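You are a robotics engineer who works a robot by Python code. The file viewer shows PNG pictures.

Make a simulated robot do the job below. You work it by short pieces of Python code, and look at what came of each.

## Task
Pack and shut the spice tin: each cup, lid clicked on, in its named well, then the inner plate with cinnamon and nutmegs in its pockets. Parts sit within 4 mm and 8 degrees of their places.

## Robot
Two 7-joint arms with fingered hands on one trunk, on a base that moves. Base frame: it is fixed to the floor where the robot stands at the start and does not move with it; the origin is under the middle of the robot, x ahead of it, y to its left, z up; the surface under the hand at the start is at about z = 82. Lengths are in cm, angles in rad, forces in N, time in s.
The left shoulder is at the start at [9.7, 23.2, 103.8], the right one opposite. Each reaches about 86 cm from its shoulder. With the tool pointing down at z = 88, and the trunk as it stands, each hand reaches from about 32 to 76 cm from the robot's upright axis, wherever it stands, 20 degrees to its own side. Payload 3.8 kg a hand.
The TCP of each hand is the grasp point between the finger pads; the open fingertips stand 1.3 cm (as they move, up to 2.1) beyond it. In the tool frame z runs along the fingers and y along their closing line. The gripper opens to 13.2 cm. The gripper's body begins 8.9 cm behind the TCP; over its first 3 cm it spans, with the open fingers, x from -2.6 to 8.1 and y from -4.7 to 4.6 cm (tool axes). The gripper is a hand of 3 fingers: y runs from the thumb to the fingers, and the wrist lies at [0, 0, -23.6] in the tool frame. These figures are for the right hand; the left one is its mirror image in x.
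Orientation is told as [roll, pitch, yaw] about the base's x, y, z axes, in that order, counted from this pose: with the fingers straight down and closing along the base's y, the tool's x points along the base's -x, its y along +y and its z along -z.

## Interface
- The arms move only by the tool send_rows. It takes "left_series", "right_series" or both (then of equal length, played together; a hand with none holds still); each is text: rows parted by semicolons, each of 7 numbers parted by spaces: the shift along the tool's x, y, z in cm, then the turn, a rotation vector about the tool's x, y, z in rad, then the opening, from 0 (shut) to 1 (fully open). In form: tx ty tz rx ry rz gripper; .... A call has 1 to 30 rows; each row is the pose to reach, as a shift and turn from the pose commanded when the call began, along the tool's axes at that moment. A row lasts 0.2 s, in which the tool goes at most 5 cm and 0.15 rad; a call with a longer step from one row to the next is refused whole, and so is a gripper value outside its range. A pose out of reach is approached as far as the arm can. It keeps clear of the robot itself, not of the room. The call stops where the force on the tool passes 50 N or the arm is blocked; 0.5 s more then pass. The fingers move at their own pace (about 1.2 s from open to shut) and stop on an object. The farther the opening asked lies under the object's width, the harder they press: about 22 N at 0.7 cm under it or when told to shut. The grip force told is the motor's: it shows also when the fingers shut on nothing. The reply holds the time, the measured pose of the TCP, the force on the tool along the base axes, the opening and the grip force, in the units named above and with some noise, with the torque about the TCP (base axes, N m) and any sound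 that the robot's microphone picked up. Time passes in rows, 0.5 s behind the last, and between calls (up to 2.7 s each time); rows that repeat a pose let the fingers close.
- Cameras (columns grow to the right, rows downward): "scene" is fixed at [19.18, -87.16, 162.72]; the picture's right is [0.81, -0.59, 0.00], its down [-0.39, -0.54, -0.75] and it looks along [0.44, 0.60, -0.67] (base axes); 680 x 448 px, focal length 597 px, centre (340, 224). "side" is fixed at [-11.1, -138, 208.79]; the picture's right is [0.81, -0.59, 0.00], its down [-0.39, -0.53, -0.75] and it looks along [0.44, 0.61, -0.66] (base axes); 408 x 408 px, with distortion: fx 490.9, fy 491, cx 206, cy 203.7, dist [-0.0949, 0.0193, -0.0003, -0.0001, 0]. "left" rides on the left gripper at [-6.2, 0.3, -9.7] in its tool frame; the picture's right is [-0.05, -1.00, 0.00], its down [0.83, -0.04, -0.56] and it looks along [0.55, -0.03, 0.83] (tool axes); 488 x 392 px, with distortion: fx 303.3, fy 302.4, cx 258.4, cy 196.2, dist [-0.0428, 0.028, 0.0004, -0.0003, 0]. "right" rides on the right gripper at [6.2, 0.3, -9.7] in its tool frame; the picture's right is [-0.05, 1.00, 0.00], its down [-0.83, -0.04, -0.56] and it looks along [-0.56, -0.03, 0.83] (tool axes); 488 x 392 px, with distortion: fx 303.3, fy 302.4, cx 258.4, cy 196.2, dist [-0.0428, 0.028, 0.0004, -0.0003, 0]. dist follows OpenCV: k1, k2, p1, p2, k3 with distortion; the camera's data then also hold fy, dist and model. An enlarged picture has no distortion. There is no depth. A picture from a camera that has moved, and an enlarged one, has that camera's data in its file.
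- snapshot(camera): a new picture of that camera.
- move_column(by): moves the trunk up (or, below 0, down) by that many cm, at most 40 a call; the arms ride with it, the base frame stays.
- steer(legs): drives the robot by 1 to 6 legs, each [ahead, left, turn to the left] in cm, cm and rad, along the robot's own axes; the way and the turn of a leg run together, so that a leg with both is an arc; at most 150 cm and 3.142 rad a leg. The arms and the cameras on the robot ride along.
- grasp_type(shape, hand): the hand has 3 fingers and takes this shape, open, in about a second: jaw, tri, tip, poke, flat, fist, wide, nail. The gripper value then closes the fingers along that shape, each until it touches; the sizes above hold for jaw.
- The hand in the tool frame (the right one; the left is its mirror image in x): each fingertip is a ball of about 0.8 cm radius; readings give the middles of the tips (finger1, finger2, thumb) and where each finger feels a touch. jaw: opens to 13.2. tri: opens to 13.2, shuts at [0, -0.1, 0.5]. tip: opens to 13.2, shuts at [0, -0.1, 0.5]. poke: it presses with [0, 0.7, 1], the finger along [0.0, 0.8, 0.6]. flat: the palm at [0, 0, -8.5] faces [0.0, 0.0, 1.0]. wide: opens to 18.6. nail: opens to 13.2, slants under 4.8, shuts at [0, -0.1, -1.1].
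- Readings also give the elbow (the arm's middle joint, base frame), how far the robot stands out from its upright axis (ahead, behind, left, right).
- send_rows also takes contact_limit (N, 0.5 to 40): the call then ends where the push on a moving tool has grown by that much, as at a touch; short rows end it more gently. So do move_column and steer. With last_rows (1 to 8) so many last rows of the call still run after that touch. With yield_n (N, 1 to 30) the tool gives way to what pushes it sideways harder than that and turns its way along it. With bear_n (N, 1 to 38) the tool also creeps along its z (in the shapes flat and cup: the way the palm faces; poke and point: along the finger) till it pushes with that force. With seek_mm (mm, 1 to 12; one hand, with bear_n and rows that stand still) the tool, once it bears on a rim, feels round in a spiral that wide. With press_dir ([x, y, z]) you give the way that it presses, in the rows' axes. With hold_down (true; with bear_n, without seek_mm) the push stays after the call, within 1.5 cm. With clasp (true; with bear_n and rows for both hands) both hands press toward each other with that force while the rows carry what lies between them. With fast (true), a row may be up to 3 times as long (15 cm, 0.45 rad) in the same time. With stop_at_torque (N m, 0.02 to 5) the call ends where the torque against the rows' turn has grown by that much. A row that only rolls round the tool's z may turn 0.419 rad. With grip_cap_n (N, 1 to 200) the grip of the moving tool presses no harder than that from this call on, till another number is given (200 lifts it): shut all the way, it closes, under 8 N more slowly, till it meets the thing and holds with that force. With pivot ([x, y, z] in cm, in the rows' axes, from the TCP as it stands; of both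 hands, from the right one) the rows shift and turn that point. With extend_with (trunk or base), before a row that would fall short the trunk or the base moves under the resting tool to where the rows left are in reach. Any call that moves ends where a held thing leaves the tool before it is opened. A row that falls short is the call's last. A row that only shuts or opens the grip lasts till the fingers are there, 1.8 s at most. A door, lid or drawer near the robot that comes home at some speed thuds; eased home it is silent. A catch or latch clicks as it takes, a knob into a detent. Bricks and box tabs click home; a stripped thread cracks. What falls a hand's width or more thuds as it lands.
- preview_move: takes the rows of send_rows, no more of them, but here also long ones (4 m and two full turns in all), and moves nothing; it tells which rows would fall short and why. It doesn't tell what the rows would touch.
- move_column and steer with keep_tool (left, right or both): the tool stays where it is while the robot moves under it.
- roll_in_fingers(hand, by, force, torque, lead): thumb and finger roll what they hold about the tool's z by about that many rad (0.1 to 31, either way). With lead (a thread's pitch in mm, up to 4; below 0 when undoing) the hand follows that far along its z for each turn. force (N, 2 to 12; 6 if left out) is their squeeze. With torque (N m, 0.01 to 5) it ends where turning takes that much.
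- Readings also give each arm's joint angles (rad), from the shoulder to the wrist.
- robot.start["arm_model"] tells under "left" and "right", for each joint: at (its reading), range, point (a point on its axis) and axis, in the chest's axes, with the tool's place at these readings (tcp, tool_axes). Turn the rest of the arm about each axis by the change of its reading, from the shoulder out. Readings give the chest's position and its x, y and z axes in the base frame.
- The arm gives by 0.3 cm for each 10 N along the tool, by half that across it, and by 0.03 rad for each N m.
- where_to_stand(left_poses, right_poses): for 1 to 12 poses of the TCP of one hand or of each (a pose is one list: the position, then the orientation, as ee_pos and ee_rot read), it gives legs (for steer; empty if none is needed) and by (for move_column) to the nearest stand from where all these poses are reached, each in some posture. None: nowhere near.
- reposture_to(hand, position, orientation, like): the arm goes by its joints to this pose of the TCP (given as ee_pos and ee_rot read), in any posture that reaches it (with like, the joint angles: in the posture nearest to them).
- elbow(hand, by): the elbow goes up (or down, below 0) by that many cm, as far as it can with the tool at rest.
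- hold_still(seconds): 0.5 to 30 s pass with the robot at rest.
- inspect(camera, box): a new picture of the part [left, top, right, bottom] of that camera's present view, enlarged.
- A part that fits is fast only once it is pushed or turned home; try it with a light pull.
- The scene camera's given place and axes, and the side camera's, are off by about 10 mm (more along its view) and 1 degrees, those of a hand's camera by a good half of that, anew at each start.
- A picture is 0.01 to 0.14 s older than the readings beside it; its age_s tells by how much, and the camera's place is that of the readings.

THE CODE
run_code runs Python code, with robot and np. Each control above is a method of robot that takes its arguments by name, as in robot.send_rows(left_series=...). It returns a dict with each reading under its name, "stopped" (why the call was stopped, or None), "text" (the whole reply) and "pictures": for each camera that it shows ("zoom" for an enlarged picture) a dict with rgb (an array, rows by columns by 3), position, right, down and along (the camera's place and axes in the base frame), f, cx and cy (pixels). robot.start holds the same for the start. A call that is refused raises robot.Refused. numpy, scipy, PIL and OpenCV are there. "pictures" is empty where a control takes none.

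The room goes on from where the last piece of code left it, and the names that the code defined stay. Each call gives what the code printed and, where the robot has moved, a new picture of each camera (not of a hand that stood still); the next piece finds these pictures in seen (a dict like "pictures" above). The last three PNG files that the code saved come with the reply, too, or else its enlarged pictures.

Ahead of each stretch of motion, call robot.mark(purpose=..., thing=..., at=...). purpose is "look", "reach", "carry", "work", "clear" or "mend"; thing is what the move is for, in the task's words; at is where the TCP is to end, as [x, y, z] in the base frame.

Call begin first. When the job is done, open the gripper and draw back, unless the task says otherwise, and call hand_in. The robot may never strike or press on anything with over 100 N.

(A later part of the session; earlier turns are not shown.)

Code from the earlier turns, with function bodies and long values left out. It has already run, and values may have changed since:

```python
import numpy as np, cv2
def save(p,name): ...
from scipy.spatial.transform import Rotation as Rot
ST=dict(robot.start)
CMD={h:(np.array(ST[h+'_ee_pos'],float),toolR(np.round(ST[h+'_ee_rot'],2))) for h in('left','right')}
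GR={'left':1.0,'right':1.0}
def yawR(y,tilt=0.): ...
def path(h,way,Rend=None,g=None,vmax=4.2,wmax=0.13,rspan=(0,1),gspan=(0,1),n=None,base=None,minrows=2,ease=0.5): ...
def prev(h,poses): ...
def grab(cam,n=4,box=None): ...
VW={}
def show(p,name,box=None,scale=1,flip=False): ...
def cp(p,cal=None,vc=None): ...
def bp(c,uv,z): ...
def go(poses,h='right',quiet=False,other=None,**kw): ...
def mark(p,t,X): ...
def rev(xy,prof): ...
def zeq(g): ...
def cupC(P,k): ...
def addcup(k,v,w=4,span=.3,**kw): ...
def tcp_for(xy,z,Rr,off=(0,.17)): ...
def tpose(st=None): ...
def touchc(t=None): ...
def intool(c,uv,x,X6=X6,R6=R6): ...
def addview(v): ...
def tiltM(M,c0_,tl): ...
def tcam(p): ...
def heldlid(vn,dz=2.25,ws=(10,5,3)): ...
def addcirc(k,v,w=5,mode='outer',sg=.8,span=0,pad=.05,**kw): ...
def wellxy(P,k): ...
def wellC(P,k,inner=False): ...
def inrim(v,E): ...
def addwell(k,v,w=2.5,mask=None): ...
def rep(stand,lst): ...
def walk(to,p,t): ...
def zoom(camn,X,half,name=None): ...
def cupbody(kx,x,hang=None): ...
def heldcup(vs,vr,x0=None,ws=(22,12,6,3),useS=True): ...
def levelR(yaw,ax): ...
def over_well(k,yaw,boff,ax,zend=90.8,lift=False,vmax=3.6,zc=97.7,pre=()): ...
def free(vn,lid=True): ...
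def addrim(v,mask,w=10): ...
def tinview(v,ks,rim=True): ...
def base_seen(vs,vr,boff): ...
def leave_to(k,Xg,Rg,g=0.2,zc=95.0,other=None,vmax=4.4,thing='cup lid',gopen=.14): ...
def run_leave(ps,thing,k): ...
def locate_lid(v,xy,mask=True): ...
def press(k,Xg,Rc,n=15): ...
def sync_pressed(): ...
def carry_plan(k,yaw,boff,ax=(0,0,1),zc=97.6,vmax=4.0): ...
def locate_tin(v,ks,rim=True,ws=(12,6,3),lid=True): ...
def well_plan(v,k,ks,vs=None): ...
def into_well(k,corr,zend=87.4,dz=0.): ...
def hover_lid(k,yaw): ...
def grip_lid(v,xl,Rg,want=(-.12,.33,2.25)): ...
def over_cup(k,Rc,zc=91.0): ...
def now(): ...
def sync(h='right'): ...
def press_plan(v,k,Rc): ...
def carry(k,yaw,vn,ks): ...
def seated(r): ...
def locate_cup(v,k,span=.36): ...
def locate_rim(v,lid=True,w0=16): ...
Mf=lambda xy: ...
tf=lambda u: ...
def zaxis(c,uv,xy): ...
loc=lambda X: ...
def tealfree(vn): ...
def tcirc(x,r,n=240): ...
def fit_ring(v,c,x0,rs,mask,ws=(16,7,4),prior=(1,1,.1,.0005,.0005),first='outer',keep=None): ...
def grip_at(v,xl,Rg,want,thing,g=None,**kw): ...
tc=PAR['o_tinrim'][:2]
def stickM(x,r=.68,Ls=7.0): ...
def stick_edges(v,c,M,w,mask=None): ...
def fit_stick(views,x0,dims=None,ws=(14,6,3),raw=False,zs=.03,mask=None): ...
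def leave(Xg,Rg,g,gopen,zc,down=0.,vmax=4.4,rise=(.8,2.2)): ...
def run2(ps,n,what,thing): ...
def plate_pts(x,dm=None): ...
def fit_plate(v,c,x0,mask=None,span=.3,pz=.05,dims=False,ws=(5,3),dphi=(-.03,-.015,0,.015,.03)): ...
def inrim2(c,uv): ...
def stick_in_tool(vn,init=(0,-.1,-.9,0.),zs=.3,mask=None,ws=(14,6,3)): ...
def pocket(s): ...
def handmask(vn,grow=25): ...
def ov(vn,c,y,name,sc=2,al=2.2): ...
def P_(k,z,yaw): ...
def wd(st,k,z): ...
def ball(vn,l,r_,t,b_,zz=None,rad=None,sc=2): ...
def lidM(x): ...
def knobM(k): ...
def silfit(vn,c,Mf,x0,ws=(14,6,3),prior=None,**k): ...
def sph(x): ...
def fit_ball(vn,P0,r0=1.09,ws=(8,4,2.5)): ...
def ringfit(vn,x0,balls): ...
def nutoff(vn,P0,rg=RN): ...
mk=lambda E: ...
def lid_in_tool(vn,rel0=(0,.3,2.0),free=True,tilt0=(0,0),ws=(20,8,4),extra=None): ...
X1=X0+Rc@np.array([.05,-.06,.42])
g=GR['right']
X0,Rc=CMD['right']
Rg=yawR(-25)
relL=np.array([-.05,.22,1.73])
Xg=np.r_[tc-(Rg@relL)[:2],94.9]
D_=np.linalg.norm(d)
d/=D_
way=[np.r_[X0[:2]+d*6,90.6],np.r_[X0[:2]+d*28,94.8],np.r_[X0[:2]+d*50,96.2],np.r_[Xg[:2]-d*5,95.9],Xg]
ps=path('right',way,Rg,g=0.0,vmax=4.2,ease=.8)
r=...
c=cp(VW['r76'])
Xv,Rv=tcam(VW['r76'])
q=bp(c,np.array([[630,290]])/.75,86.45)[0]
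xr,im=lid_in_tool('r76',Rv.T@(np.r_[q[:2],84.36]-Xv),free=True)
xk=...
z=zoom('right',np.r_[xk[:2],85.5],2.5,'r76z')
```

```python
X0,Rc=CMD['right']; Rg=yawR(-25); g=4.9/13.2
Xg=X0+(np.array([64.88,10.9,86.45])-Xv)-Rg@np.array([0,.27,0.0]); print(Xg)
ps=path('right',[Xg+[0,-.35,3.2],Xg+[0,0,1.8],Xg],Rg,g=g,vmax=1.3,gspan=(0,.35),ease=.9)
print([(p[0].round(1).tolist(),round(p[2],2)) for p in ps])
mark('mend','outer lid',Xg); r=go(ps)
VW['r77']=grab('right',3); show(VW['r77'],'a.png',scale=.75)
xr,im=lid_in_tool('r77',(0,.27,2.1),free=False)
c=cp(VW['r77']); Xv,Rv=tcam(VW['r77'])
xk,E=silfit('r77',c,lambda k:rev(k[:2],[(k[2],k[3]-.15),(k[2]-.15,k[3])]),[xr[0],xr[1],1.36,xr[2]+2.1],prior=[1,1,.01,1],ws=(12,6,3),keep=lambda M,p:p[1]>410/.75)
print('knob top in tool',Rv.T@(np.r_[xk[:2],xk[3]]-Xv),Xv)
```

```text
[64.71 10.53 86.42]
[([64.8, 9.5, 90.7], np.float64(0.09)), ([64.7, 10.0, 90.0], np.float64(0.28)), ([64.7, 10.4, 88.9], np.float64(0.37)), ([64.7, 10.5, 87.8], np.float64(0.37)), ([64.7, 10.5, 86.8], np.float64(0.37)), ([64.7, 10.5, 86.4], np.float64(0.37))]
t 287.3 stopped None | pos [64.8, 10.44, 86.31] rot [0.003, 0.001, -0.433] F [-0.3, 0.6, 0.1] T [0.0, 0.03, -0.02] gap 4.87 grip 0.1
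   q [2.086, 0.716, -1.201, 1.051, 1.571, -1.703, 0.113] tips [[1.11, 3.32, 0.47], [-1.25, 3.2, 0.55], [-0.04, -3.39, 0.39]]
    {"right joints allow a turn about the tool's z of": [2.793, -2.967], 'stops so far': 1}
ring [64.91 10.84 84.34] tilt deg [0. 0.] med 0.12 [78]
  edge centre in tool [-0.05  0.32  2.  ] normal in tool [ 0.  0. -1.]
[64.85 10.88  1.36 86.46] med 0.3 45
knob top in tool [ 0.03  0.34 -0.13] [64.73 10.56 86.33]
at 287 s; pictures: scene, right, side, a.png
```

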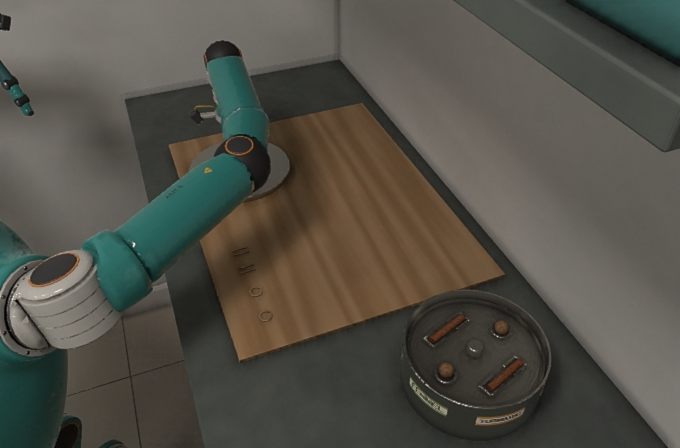

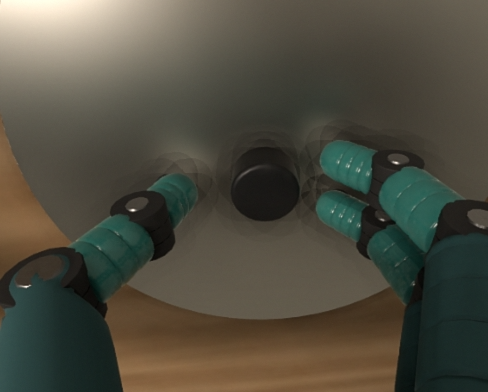

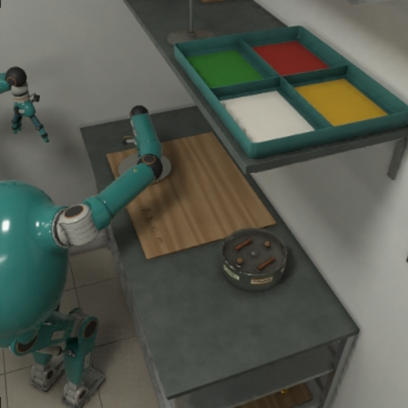

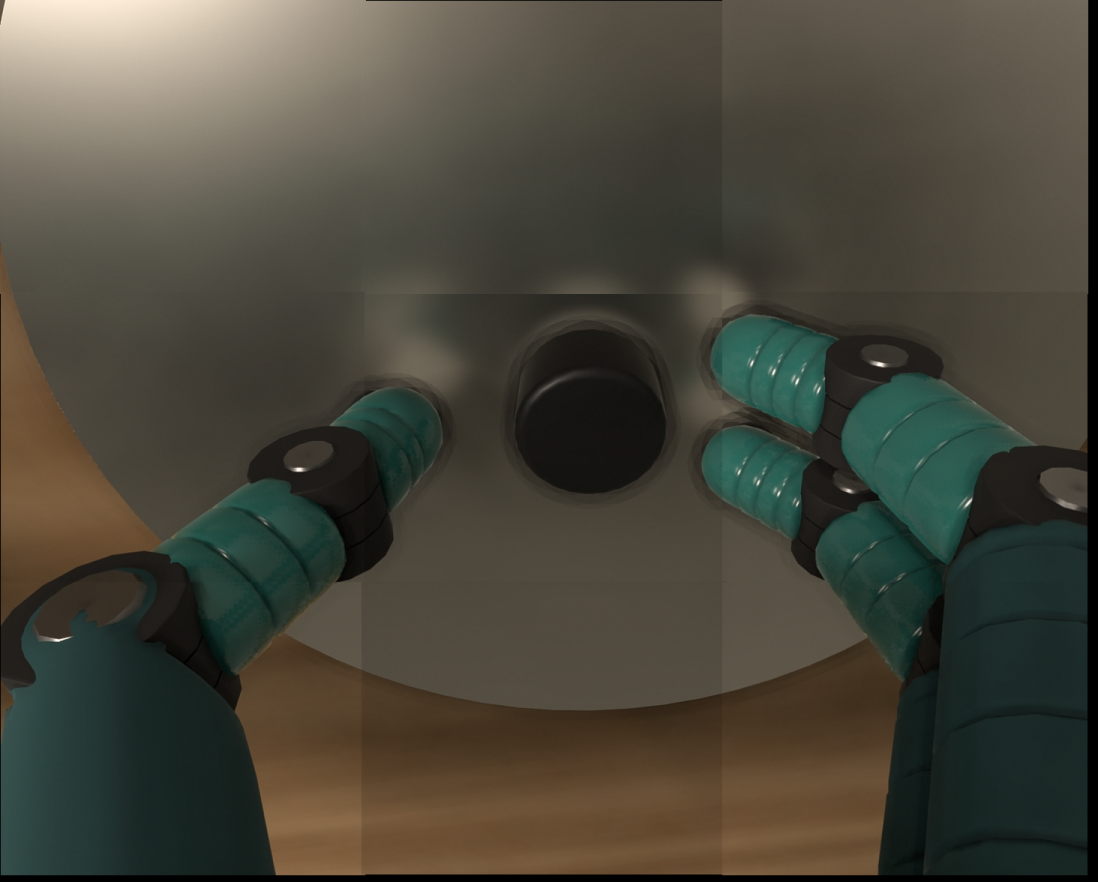

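```python
X0,Rc=CMD['right']; X1=X0+Rc@np.array([0,.06,.36]); g=GR['right']
mark('mend','outer lid',X1); r=go([(X0+(X1-X0)*.6,Rc,g*.9),(X1,Rc,g*.8),(X1,Rc,0.0),(X1,Rc,0.0)],grip_cap_n=200); print(r.get('right_touch'),r.get('right_mean force'))
VW['r78']=grab('right',3); xr,im=lid_in_tool('r78',(0,.27,1.65),free=True)
if not r['stopped'] and r['right_finger_gap']>1.2:
    Xg=np.array([65.6,-18.0,88.4])
    ps=path('right',[X1+[0,-.3,1.0],X1+[.1,-5,2.0],Xg],Rc,g=0.0,vmax=2.6,ease=.9)
    print([p[0].round(1).tolist() for p in ps])
    mark('carry','outer lid',Xg); r=go(ps); print(r.get('right_touch'))
VW['r79']=grab('right',3); show(VW['r79'],'a.png',scale=.75)
if r['right_finger_gap']>1.2: xr,im=lid_in_tool('r79',(0,.27,1.65),free=True); save(im,'b.png')
```

```text
t 289.2 stopped None | pos [64.68, 10.51, 85.91] rot [0.003, 0.002, -0.436] F [-0.1, -0.8, 0.3] T [0.03, 0.0, -0.01] gap 2.05 grip 15.6
   q [2.079, 0.716, -1.203, 1.054, 1.567, -1.698, 0.115] tips [[1.24, 1.85, 0.54], [-1.23, 1.8, 0.53], [0.02, -1.67, 0.44]]
    {'left_mean force': [-0.25, 0.28, -0.31], 'right_mean force': [-0.1, -0.26, 0.14], 'right_touch': [[0.8, 1.31, 0.53], [-0.8, 1.36, 0.51], [-0.06, -1.05, 0.39]], "right joints allow a turn about the tool's z of": [2.793, -2.967], 'stops so far': 1}
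[[0.8, 1.31, 0.53], [-0.8, 1.36, 0.51], [-0.06, -1.05, 0.39]] [-0.1, -0.26, 0.14]
ring [64.91 10.89 84.3 ] tilt deg [ 0.07 -0.06] med 0.11 [72]
  edge centre in tool [-0.05  0.27  1.55] normal in tool [ 0.  0. -1.]
[[64.7, 10.5, 86.6], [64.7, 10.1, 87.2], [64.8, 9.1, 87.6], [64.8, 7.2, 87.9], [64.9, 5.0, 88.1], [64.9, 2.9, 88.1], [65.0, 0.5, 88.2], [65.0, -2.0, 88.3], [65.1, -4.5, 88.3], [65.2, -6.9, 88.3], [65.3, -9.3, 88.4], [65.4, -11.5, 88.4], [65.4, -13.5, 88.4], [65.5, -15.3, 88.4], [65.5, -16.6, 88.4], [65.6, -17.6, 88.4], [65.6, -18.0, 88.4]]
t 292.9 stopped None | pos [65.7, -18.1, 88.13] rot [0.001, 0.001, -0.434] F [-0.9, -0.6, -3.0] T [-0.02, -0.02, 0.01] gap 1.91 grip 22.9
   q [1.808, 1.534, -1.065, 1.689, 1.73, -1.677, -0.07] tips [[1.24, 1.85, 0.54], [-1.23, 1.8, 0.53], [0.02, -1.7, 0.28]]
    {'right_touch': [[0.77, 1.39, 0.48], [-0.77, 1.44, 0.55], [-0.02, -1.16, 0.44]], "right joints allow a turn about the tool's z of": [2.967, -2.793], 'stops so far': 1}
[[0.77, 1.39, 0.48], [-0.77, 1.44, 0.55], [-0.02, -1.16, 0.44]]
ring [ 65.8  -17.71  86.63] tilt deg [-1.06  0.15] med 0.1 [71]
  edge centre in tool [0.02 0.27 1.57] normal in tool [ 0.01  0.02 -1.  ]
at 293 s; pictures: scene, right, side, a.png, b.png
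```

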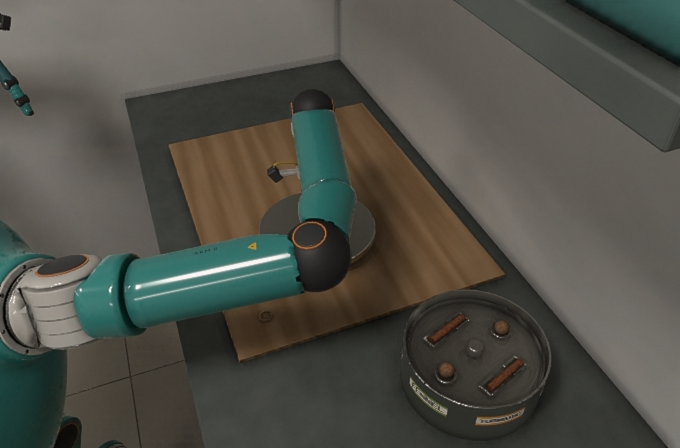

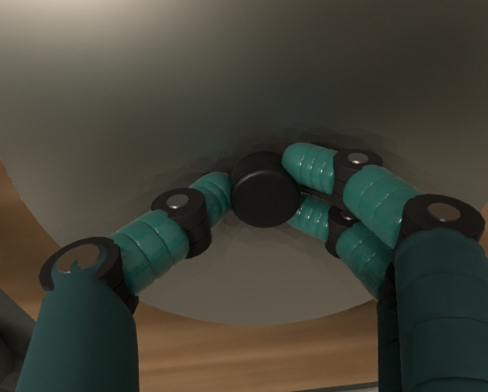

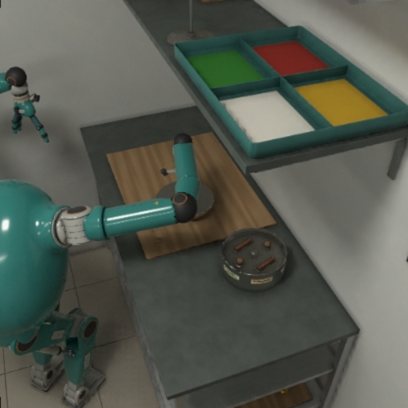

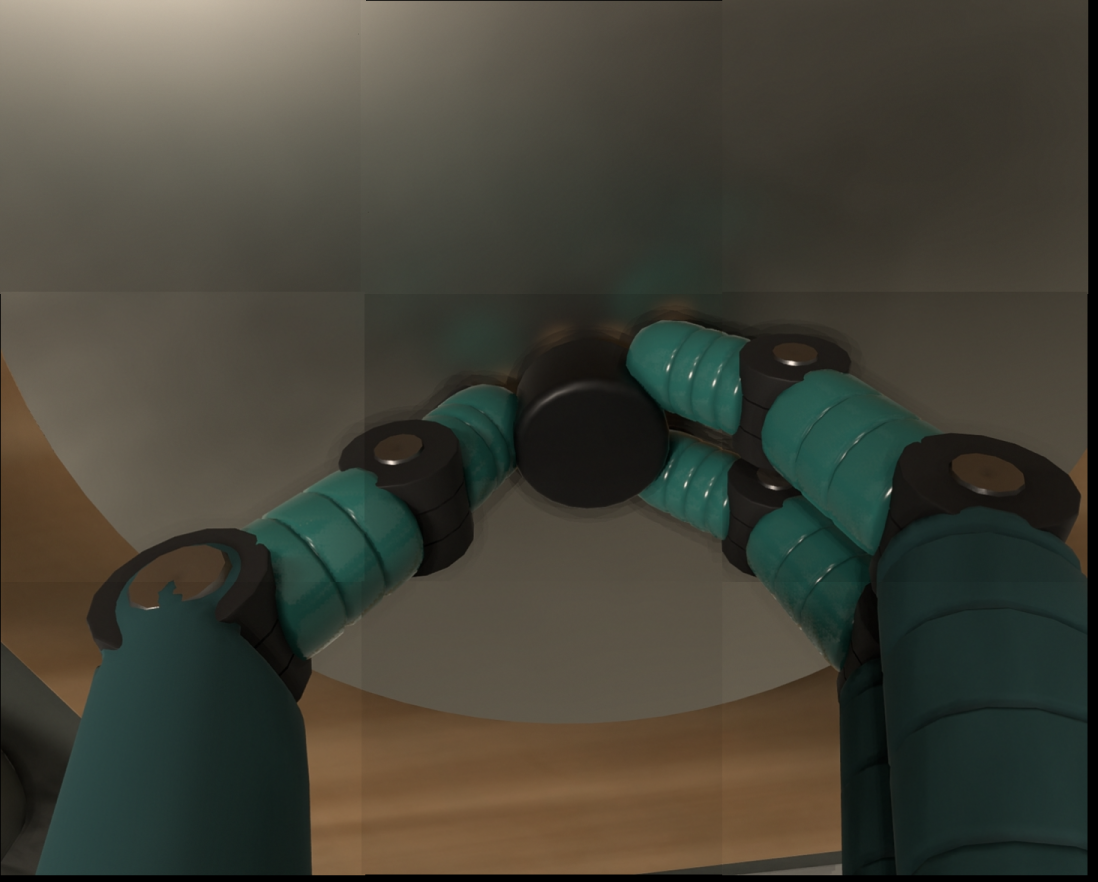

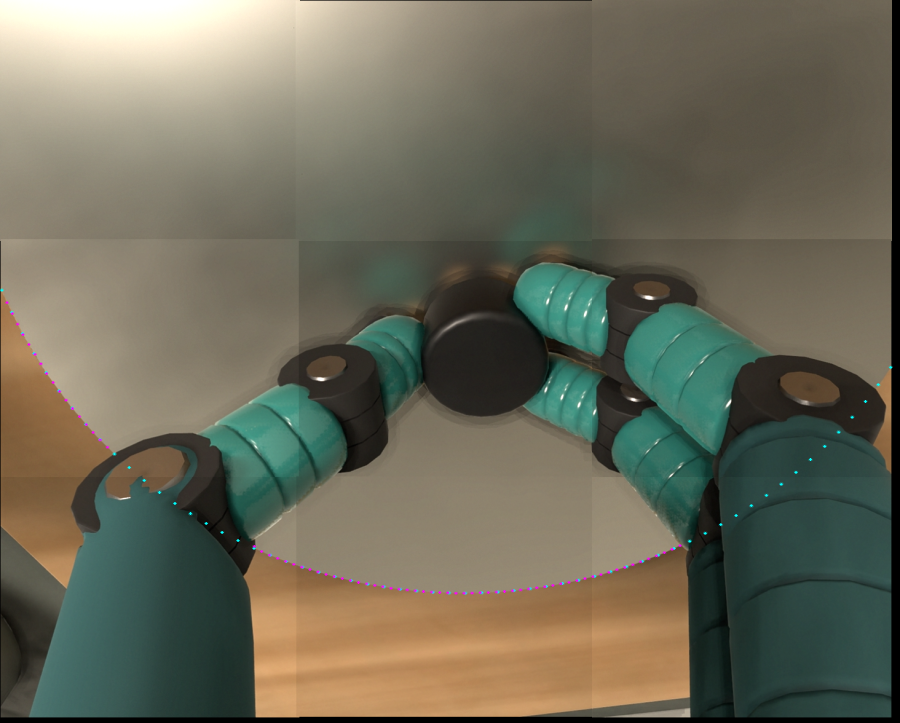

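```python
Xv,Rv=tcam(VW['r79']); nL=Rv.T@Rot.from_rotvec([xr[3],xr[4],0]).apply([0,0,1.]); relL=Rv.T@(xr[:3]-Xv); print(nL.round(4),relL)
Rg=levelR(-25,-nL); print('lid normal then',(Rg@nL).round(4))
X0,Rc=CMD['right']; Xg=np.r_[tc-(Rg@relL)[:2],94.75]
d=Xg[:2]-X0[:2]; D_=np.linalg.norm(d); d/=D_
way=[np.r_[X0[:2]+d*4,91.6],np.r_[X0[:2]+d*14,95.3],np.r_[X0[:2]+d*26,95.7],Xg]
ps=path('right',way,Rg,g=0.0,vmax=2.7,ease=.9)
print([p[0].round(1).tolist() for p in ps])
r=prev('right',ps)
if 'every row' in r['text'] and abs((Rg@nL)[2]-1)<1e-5:
    mark('carry','outer lid',Xg); r=go(ps); print(r.get('right_touch'))
    VW['r80']=grab('right',3); show(VW['r80'],'a.png',scale=.75)
    z=zoom('scene',[66.9,-57.2,89.5],12,'s80'); ov('s80',cp(z),None,'b.png',sc=1.7,al=1.5)
    z=zoom('side',[66.9,-57.2,89],14,'d80'); show(z,'c.png',scale=2)
```

```text
[ 0.01  0.02 -1.  ] [0.02 0.27 1.57]
lid normal then [0. 0. 1.]
[[65.6, -18.3, 88.7], [65.6, -18.9, 89.2], [65.6, -19.7, 90.0], [65.7, -20.8, 90.9], [65.7, -22.2, 91.7], [65.8, -23.9, 92.6], [65.8, -25.9, 93.6], [65.9, -28.1, 94.5], [66.0, -30.5, 95.1], [66.0, -33.0, 95.4], [66.1, -35.5, 95.5], [66.2, -38.1, 95.6], [66.3, -40.7, 95.7], [66.3, -43.3, 95.7], [66.4, -45.7, 95.7], [66.5, -48.0, 95.6], [66.5, -50.2, 95.5], [66.6, -52.1, 95.3], [66.6, -53.8, 95.2], [66.7, -55.2, 95.0], [66.7, -56.3, 94.9], [66.7, -57.1, 94.8], [66.7, -57.5, 94.8]]
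23 rows: every row is in reach
t 297.8 stopped None | pos [66.98, -57.41, 94.53] rot [0.017, 0.006, -0.435] F [-0.6, -0.8, -1.8] T [-0.01, 0.01, -0.02] gap 1.9 grip 22.1
   q [1.658, 2.014, -1.166, 0.97, 1.869, -1.726, -1.244] tips [[1.24, 1.85, 0.54], [-1.23, 1.8, 0.53], [0.02, -1.7, 0.28]]
    {'right_touch': [[0.74, 1.25, 0.53], [-0.9, 1.38, 0.55], [0.04, -1.06, 0.38]], "right joints allow a turn about the tool's z of": [4.189, -1.745], 'stops so far': 1}
[[0.74, 1.25, 0.53], [-0.9, 1.38, 0.55], [0.04, -1.06, 0.38]]
at 298 s; pictures: scene, right, side, a.png, b.png, c.png
```

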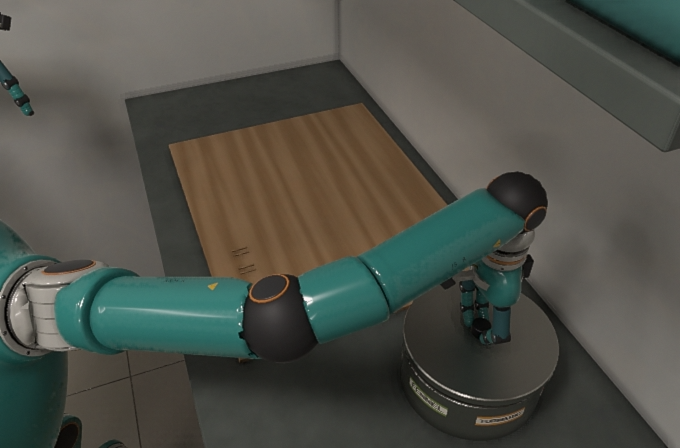

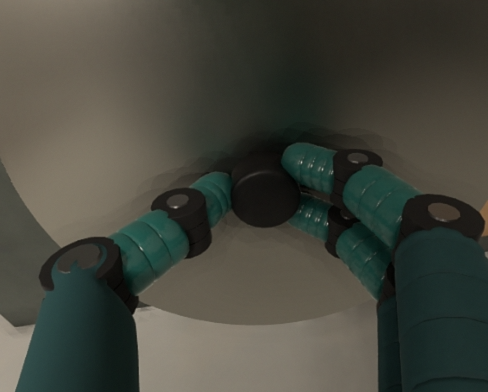

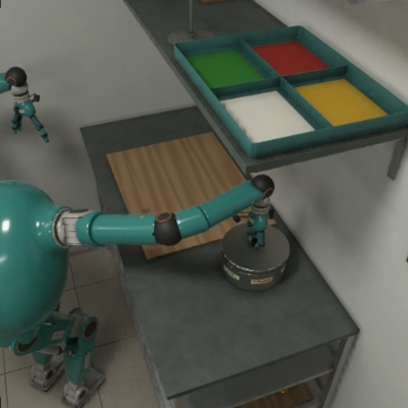

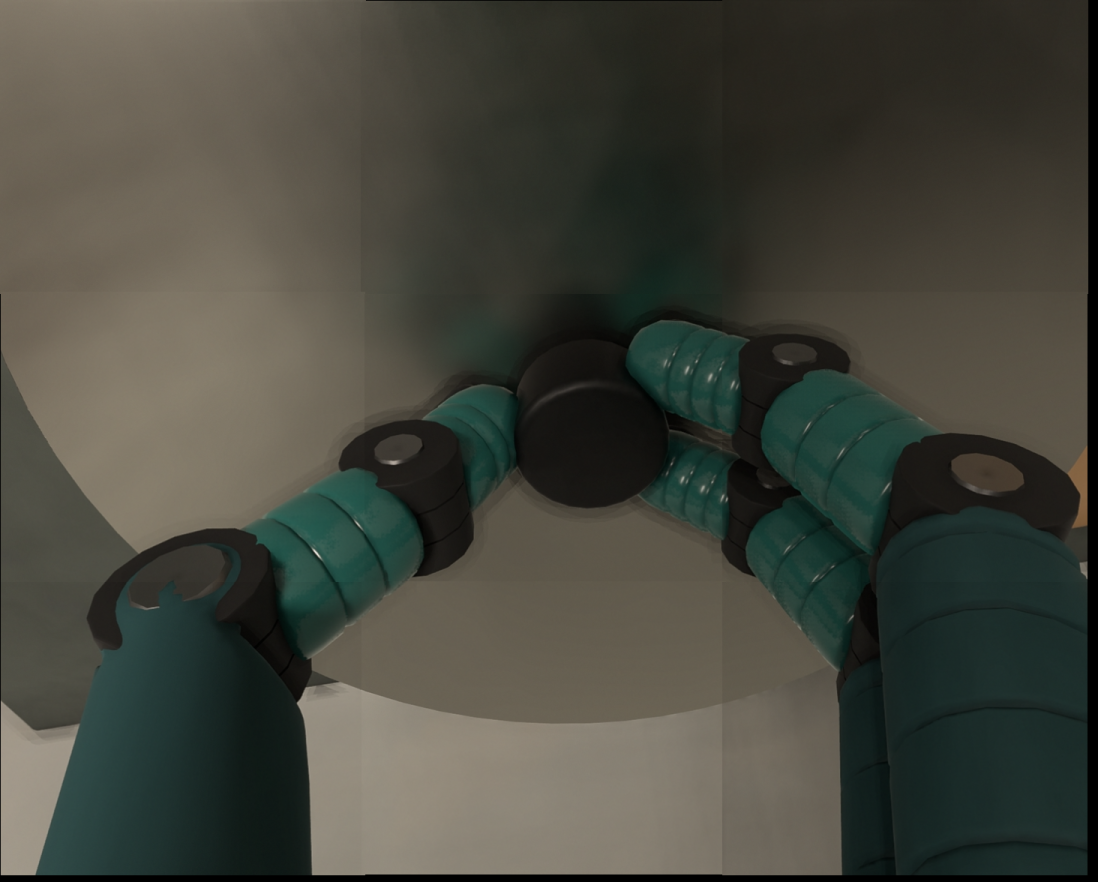

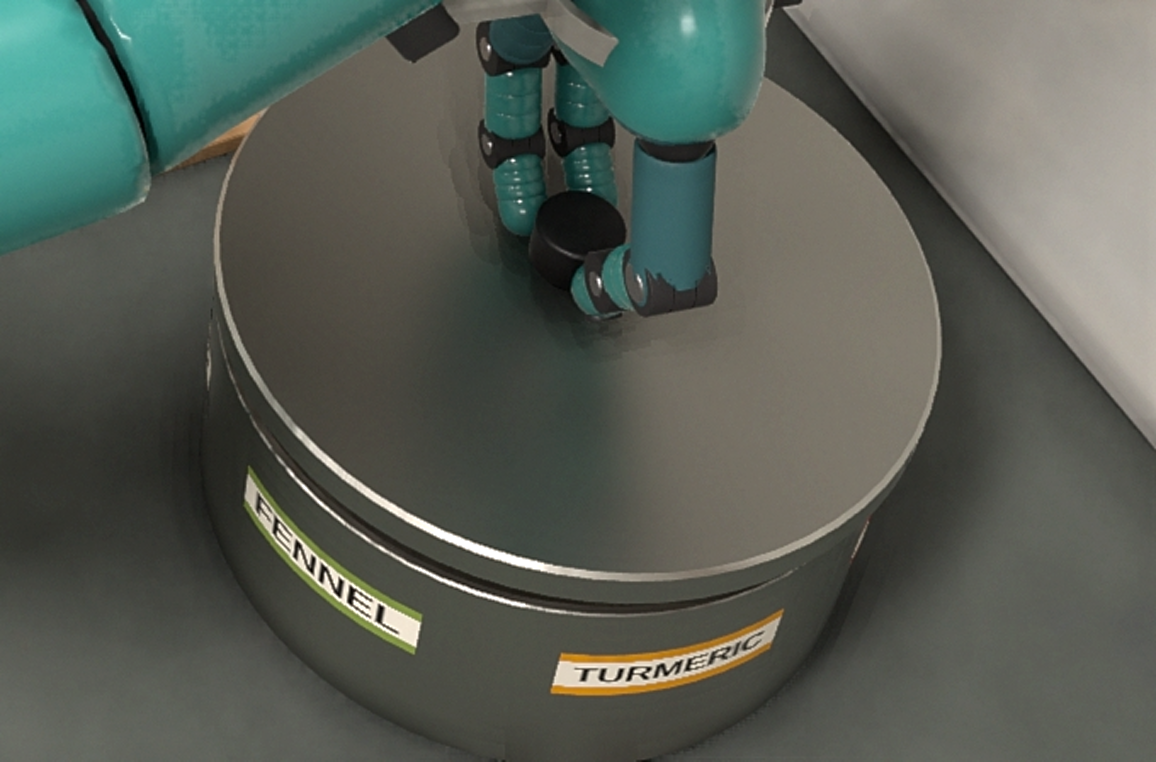

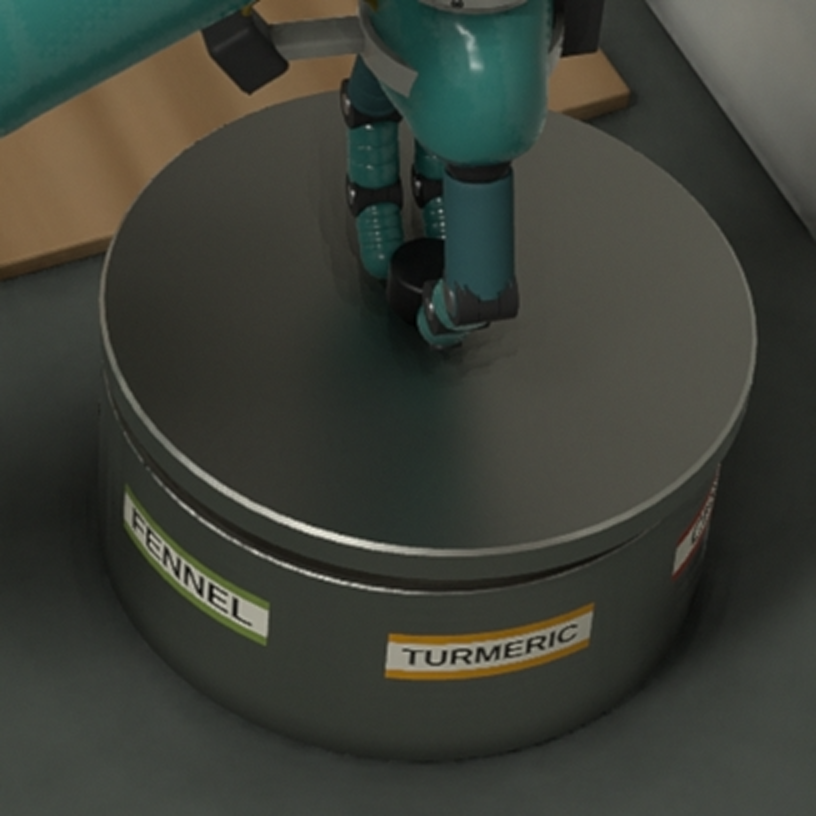

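```python
xh,_=lid_in_tool('r80',(0,.27,1.6),free=True); Xv,Rv=tcam(VW['r80']); print('cam tcp',Xv,'ee',ST['right_ee_pos'])
Xe,Re=tpose(); print('lid by ee',Xe+Re@(Rv.T@(xh[:3]-Xv)))
cs=cp(VW['s74']); allm=lambda E:np.ones(len(E),bool)
xt,im=fit_ring('s74',cs,[66.85,-57.2,90.86,0,0],[10.71,10.51],allm,ws=(5,3,2),prior=(1,1,.01,.0003,.0003)); 
xt2,im=fit_ring('s74',cs,[66.85,-57.2,90.86,0,0],[10.71,10.51],allm,ws=(5,3,2),prior=(1,1,1,.05,.05)); save(im,'a.png')
cs=cp(VW['s80']); H,W=VW['s80']['rgb'].shape[:2]; m=np.zeros((H,W),np.uint8)
cv2.fillPoly(m,[np.int32(np.array([[0,0],[830,0],[790,70],[770,130],[480,130],[275,118],[150,200],[0,260]])/1.7)],1)
mk=lambda E:m[np.clip(E[:,1].astype(int),0,H-1),np.clip(E[:,0].astype(int),0,W-1)]==0
for pr in ((1,1,.01,.0003,.0003),(1,1,.01,.05,.05),(1,1,1,.05,.05)):
    xs,im=fit_ring('s80',cs,[66.95,-57.15,92.97,0,0],[11.07],mk,ws=(7,4,2.5),prior=pr,first='strong')
save(im,'b.png')
```

```text
ring [ 67.29 -57.21  92.98] tilt deg [-0.09  0.43] med 0.11 [70]
  edge centre in tool [-0.11  0.24  1.6 ] normal in tool [ 0.    0.02 -1.  ]
cam tcp [ 67.09 -57.41  94.58] ee [66.98, -57.41, 94.53]
lid by ee [ 67.18 -57.21  92.93]
ring [ 66.73 -57.25  90.96] tilt deg [-0. -0.] med 0.56 [234, 158]
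ring [ 66.71 -57.26  91.  ] tilt deg [-0.14 -0.03] med 0.54 [234, 157]
ring [ 67.18 -57.21  92.97] tilt deg [-0. -0.] med 0.3 [166]
ring [ 67.13 -57.24  92.97] tilt deg [-0.77  0.06] med 0.17 [167]
ring [ 67.18 -57.22  92.9 ] tilt deg [-0.77 -0.01] med 0.18 [167]
at 298 s; pictures: a.png, b.png
```

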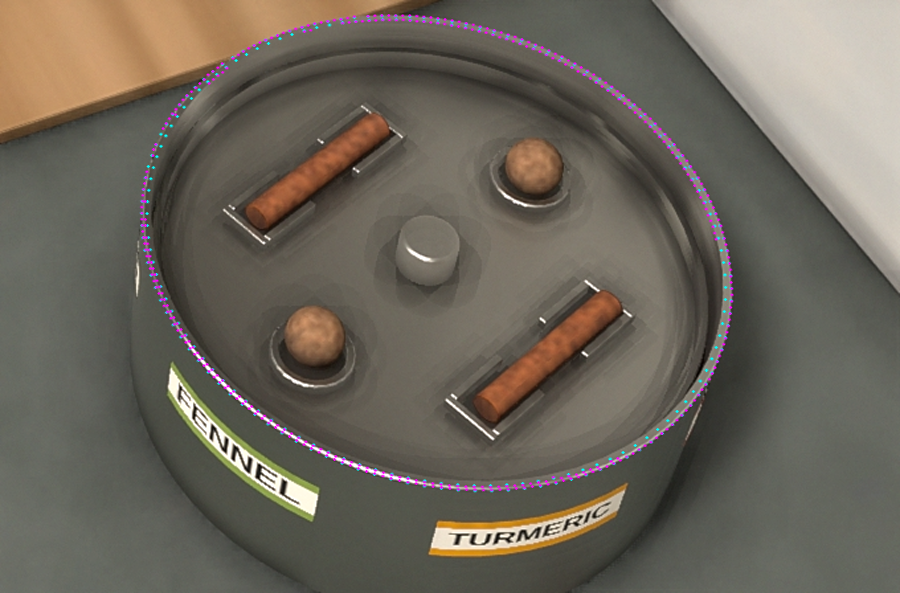

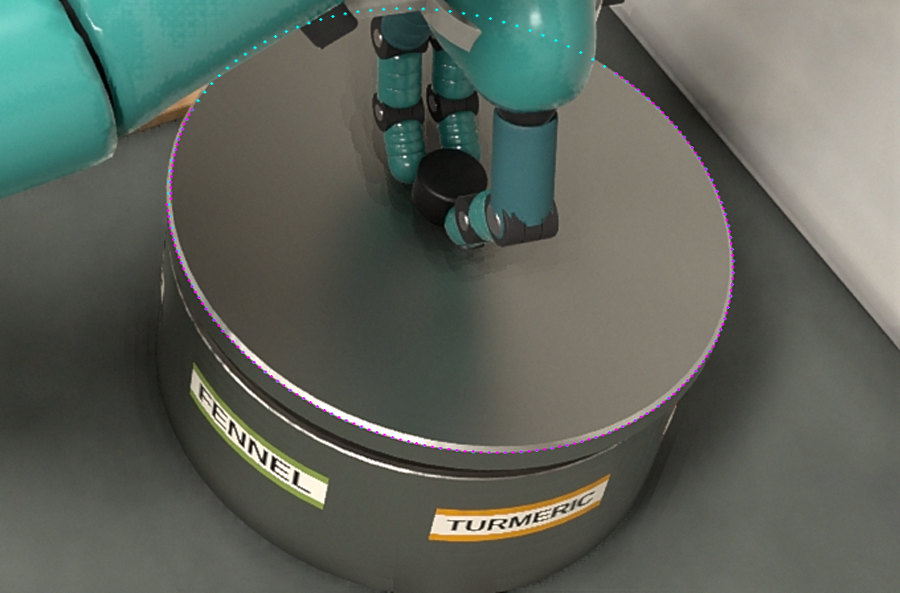

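```python
X0,Rc=CMD['right']; dR=Rot.from_rotvec(np.radians([.4,-.2,0])); dd=np.array([-.38,0,-.5])
ps=[(X0+dd*[a,a,b],Rot.from_rotvec(dR.as_rotvec()*a).as_matrix()@Rc,0.0) for a,b in ((.4,.25),(.85,.65),(1,1))]
mark('carry','outer lid',ps[-1][0]); r=go(ps,contact_limit=4)
VW['r81']=grab('right',3); xh,_=lid_in_tool('r81',(0,.27,1.6),free=True); Xv,Rv=tcam(VW['r81']); Xe,Re=tpose(); print('lid by ee',Xe+Re@(Rv.T@(xh[:3]-Xv)))
z=zoom('scene',[66.9,-57.2,89.5],12,'s81'); ov('s81',cp(z),None,'b.png',sc=1.7,al=1.5); cs=cp(z)
for pr in ((1,1,.001,.0003,.0003),(1,1,1,.05,.05)):
    xs,im=fit_ring('s81',cs,[66.8,-57.2,92.45,0,0],[11.07],mk,ws=(7,4,2.5),prior=pr,first='strong')
xt,im=fit_ring('s74',cp(VW['s74']),[66.85,-57.2,90.88,0,0],[10.71,10.51],allm,ws=(5,3,2),prior=(1,1,.0005,.0003,.0003))
```

```text
t 298.9 stopped None | pos [66.67, -57.7, 93.91] rot [0.034, 0.001, -0.433] F [0.6, -0.7, -2.3] T [0.0, -0.01, 0.01] gap 1.9 grip 22.3
   q [1.646, 2.044, -1.199, 1.009, 1.92, -1.688, -1.243] tips [[1.24, 1.85, 0.54], [-1.23, 1.8, 0.53], [0.02, -1.7, 0.28]]
    {'right_touch': [[0.78, 1.31, 0.52], [-0.97, 1.38, 0.5], [0.04, -1.16, 0.4]], "right joints allow a turn about the tool's z of": [4.189, -1.745], 'stops so far': 1}
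ring [ 66.74 -57.2   92.39] tilt deg [ 0.61 -0.01] med 0.12 [68]
  edge centre in tool [-0.09  0.28  1.59] normal in tool [-0.    0.03 -1.  ]
lid by ee [ 66.89 -57.43  92.33]
ring [ 66.71 -57.33  92.45] tilt deg [-0.   -0.01] med 0.33 [170]
ring [ 66.76 -57.3   92.4 ] tilt deg [-0.06 -0.55] med 0.19 [170]
ring [ 66.79 -57.21  90.88] tilt deg [ 0. -0.] med 0.52 [238, 149]
at 299 s; pictures: scene, right, side, b.png
```

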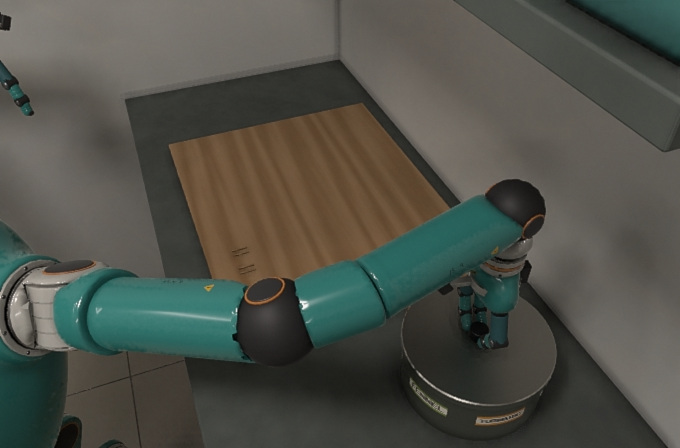

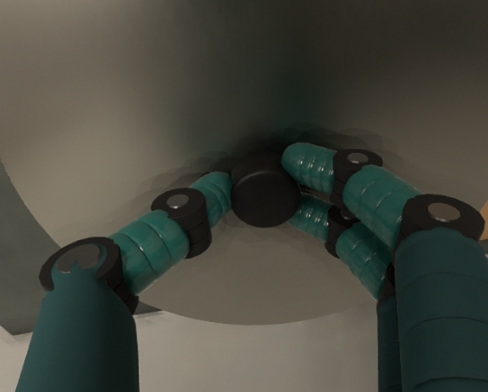

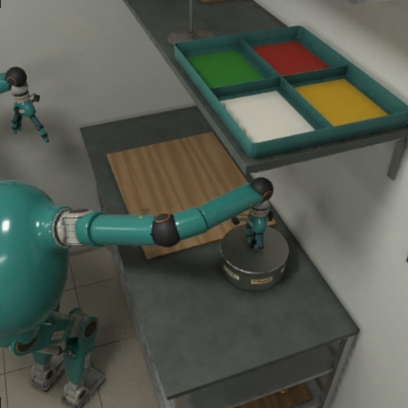

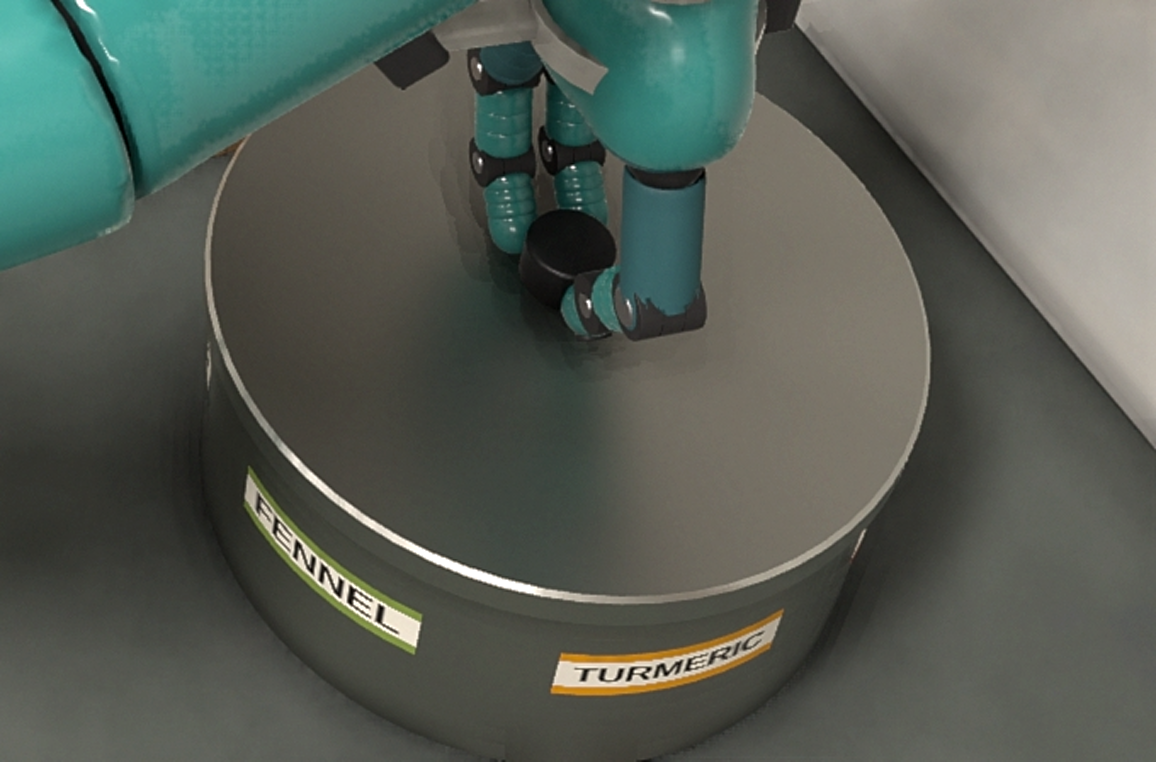

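```python
X0,Rc=CMD['right']; dR=Rot.from_rotvec(np.radians([-.25,.2,0])); dxy=np.array([.02,.09])
ps=[(X0+np.r_[dxy*a,-b],Rot.from_rotvec(dR.as_rotvec()*a).as_matrix()@Rc,0.0) for a,b in ((.7,.08),(1,.22),(1,.42),(1,.62),(1,.82),(1,1.02),(1,1.2),(1,1.35),(1,1.5),(1,1.65))]
mark('carry','outer lid',ps[-1][0]); r=go(ps,contact_limit=4)
VW['r82']=grab('right',3); xh,_=lid_in_tool('r82',(0,.27,1.6),free=True); Xv,Rv=tcam(VW['r82']); Xe,Re=tpose(); print('lid by ee',Xe+Re@(Rv.T@(xh[:3]-Xv)))
z=zoom('scene',[66.9,-57.2,89.5],12,'s82'); ov('s82',cp(z),None,'b.png',sc=1.7,al=1.5); cs=cp(z)
for pr in ((1,1,.001,.0003,.0003),(1,1,1,.05,.05)):
    xs,im=fit_ring('s82',cs,[66.8,-57.2,xh[2],0,0],[11.07],mk,ws=(7,4,2.5),prior=pr,first='strong')
```

```text
t 301.5 stopped stopped in row 10 (right hand): the force on the tool changed by as much as was asked; the commanded pose now lies on the row's line, as far along as the tool got | pos [66.7, -57.52, 92.62] rot [0.024, 0.005, -0.434] F [0.7, -0.1, -0.6] T [0.01, 0.02, -0.02] gap 1.9 grip 22.1
   q [1.627, 2.046, -1.225, 1.03, 1.941, -1.649, -1.236] tips [[1.24, 1.85, 0.54], [-1.23, 1.8, 0.53], [0.02, -1.7, 0.28]]
    {'right_touch': [[0.78, 1.31, 0.49], [-0.85, 1.44, 0.53], [-0.03, -1.07, 0.46]], "right joints allow a turn about the tool's z of": [4.189, -1.745], 'stops so far': 1, 'stopped in row 10 (right hand)': "the force on the tool changed by as much as was asked; the commanded pose now lies on the row's line, as far along as the tool got"}
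ring [ 66.85 -57.15  91.15] tilt deg [0.13 0.07] med 0.11 [69]
  edge centre in tool [-0.11  0.25  1.6 ] normal in tool [ 0.01  0.02 -1.  ]
lid by ee [ 66.91 -57.3   91.02]
ring [ 66.87 -57.2   91.15] tilt deg [-0.   -0.01] med 0.49 [177]
ring [ 66.79 -57.21  91.22] tilt deg [-0.5  -0.35] med 0.15 [178]
at 302 s; pictures: scene, right, side, b.png
```

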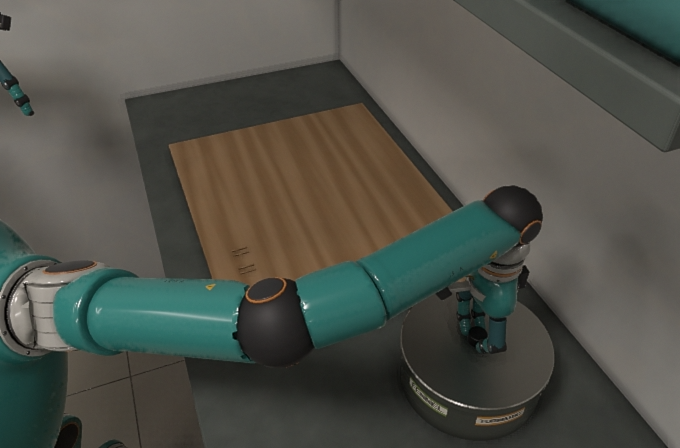

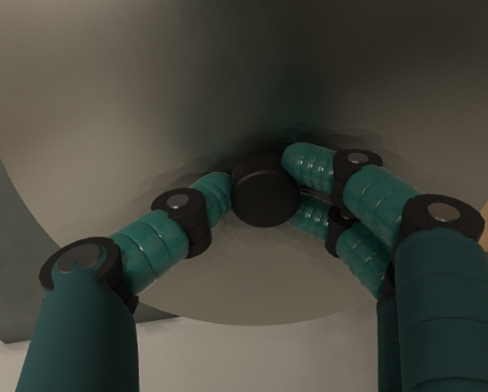

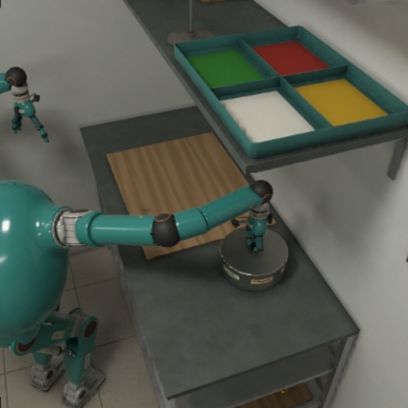

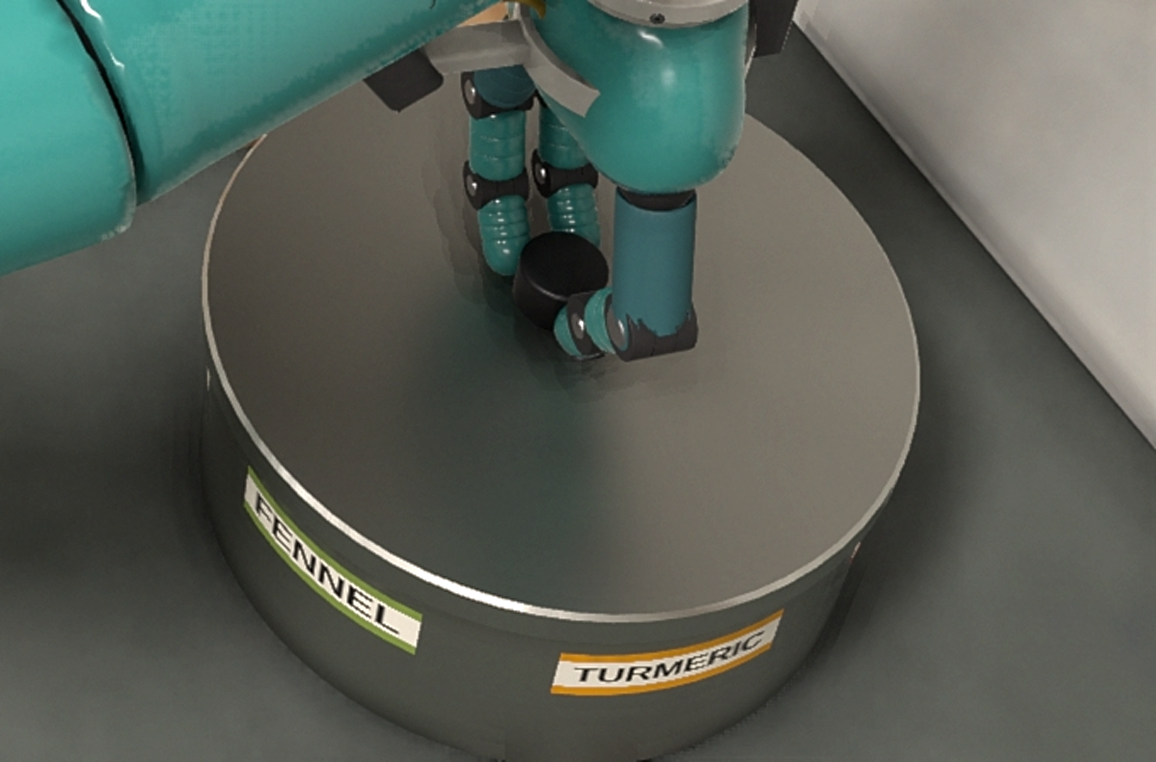

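```python
sync(); X0,Rc=CMD['right']
mark('work','outer lid',X0-[0,0,.2]); r=go([(X0,Rc,0.0)]*8,bear_n=18); print([l for l in r['text'].split('\n') if not l.startswith('left') and ('hear' in l or 'mean' in l)])
sync_pressed()
VW['r83']=grab('right',3); xh,_=lid_in_tool('r83',(0,.27,1.55),free=True)
z=zoom('scene',[66.9,-57.2,89.5],12,'s83'); ov('s83',cp(z),None,'b.png',sc=1.7,al=1.5); cs=cp(z)
xs,im=fit_ring('s83',cs,[66.8,-57.2,xh[2],0,0],[11.07],mk,ws=(7,4,2.5),prior=(1,1,1,.05,.05),first='strong')
```

```text
t 303.4 stopped None | pos [66.61, -57.42, 92.56] rot [0.031, -0.002, -0.437] F [2.5, 0.0, 15.1] T [0.02, 0.02, 0.03] gap 1.99 grip 21.6
   q [1.62, 2.051, -1.234, 1.038, 1.953, -1.628, -1.236] tips [[1.17, 1.67, 0.46], [-1.22, 1.65, 0.45], [0.02, -1.7, 0.28]]
    {'left_mean force': [0.06, 0.03, 0.12], 'right_mean force': [1.71, -0.45, 12.83], 'right_touch': [[0.92, 1.29, 0.37], [-0.88, 1.46, 0.49], [-0.01, -1.06, 0.42]], "right joints allow a turn about the tool's z of": [4.189, -1.745], 'stops so far': 1}
['right_mean force: [1.71, -0.45, 12.83]']
ring [ 66.9  -56.99  91.12] tilt deg [ 0.09 -0.08] med 0.11 [66]
  edge centre in tool [-0.07  0.27  1.47] normal in tool [-0.    0.03 -1.  ]
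ring [ 66.77 -57.21  91.22] tilt deg [-0.54 -0.33] med 0.17 [178]
at 303 s; pictures: scene, side, b.png
```

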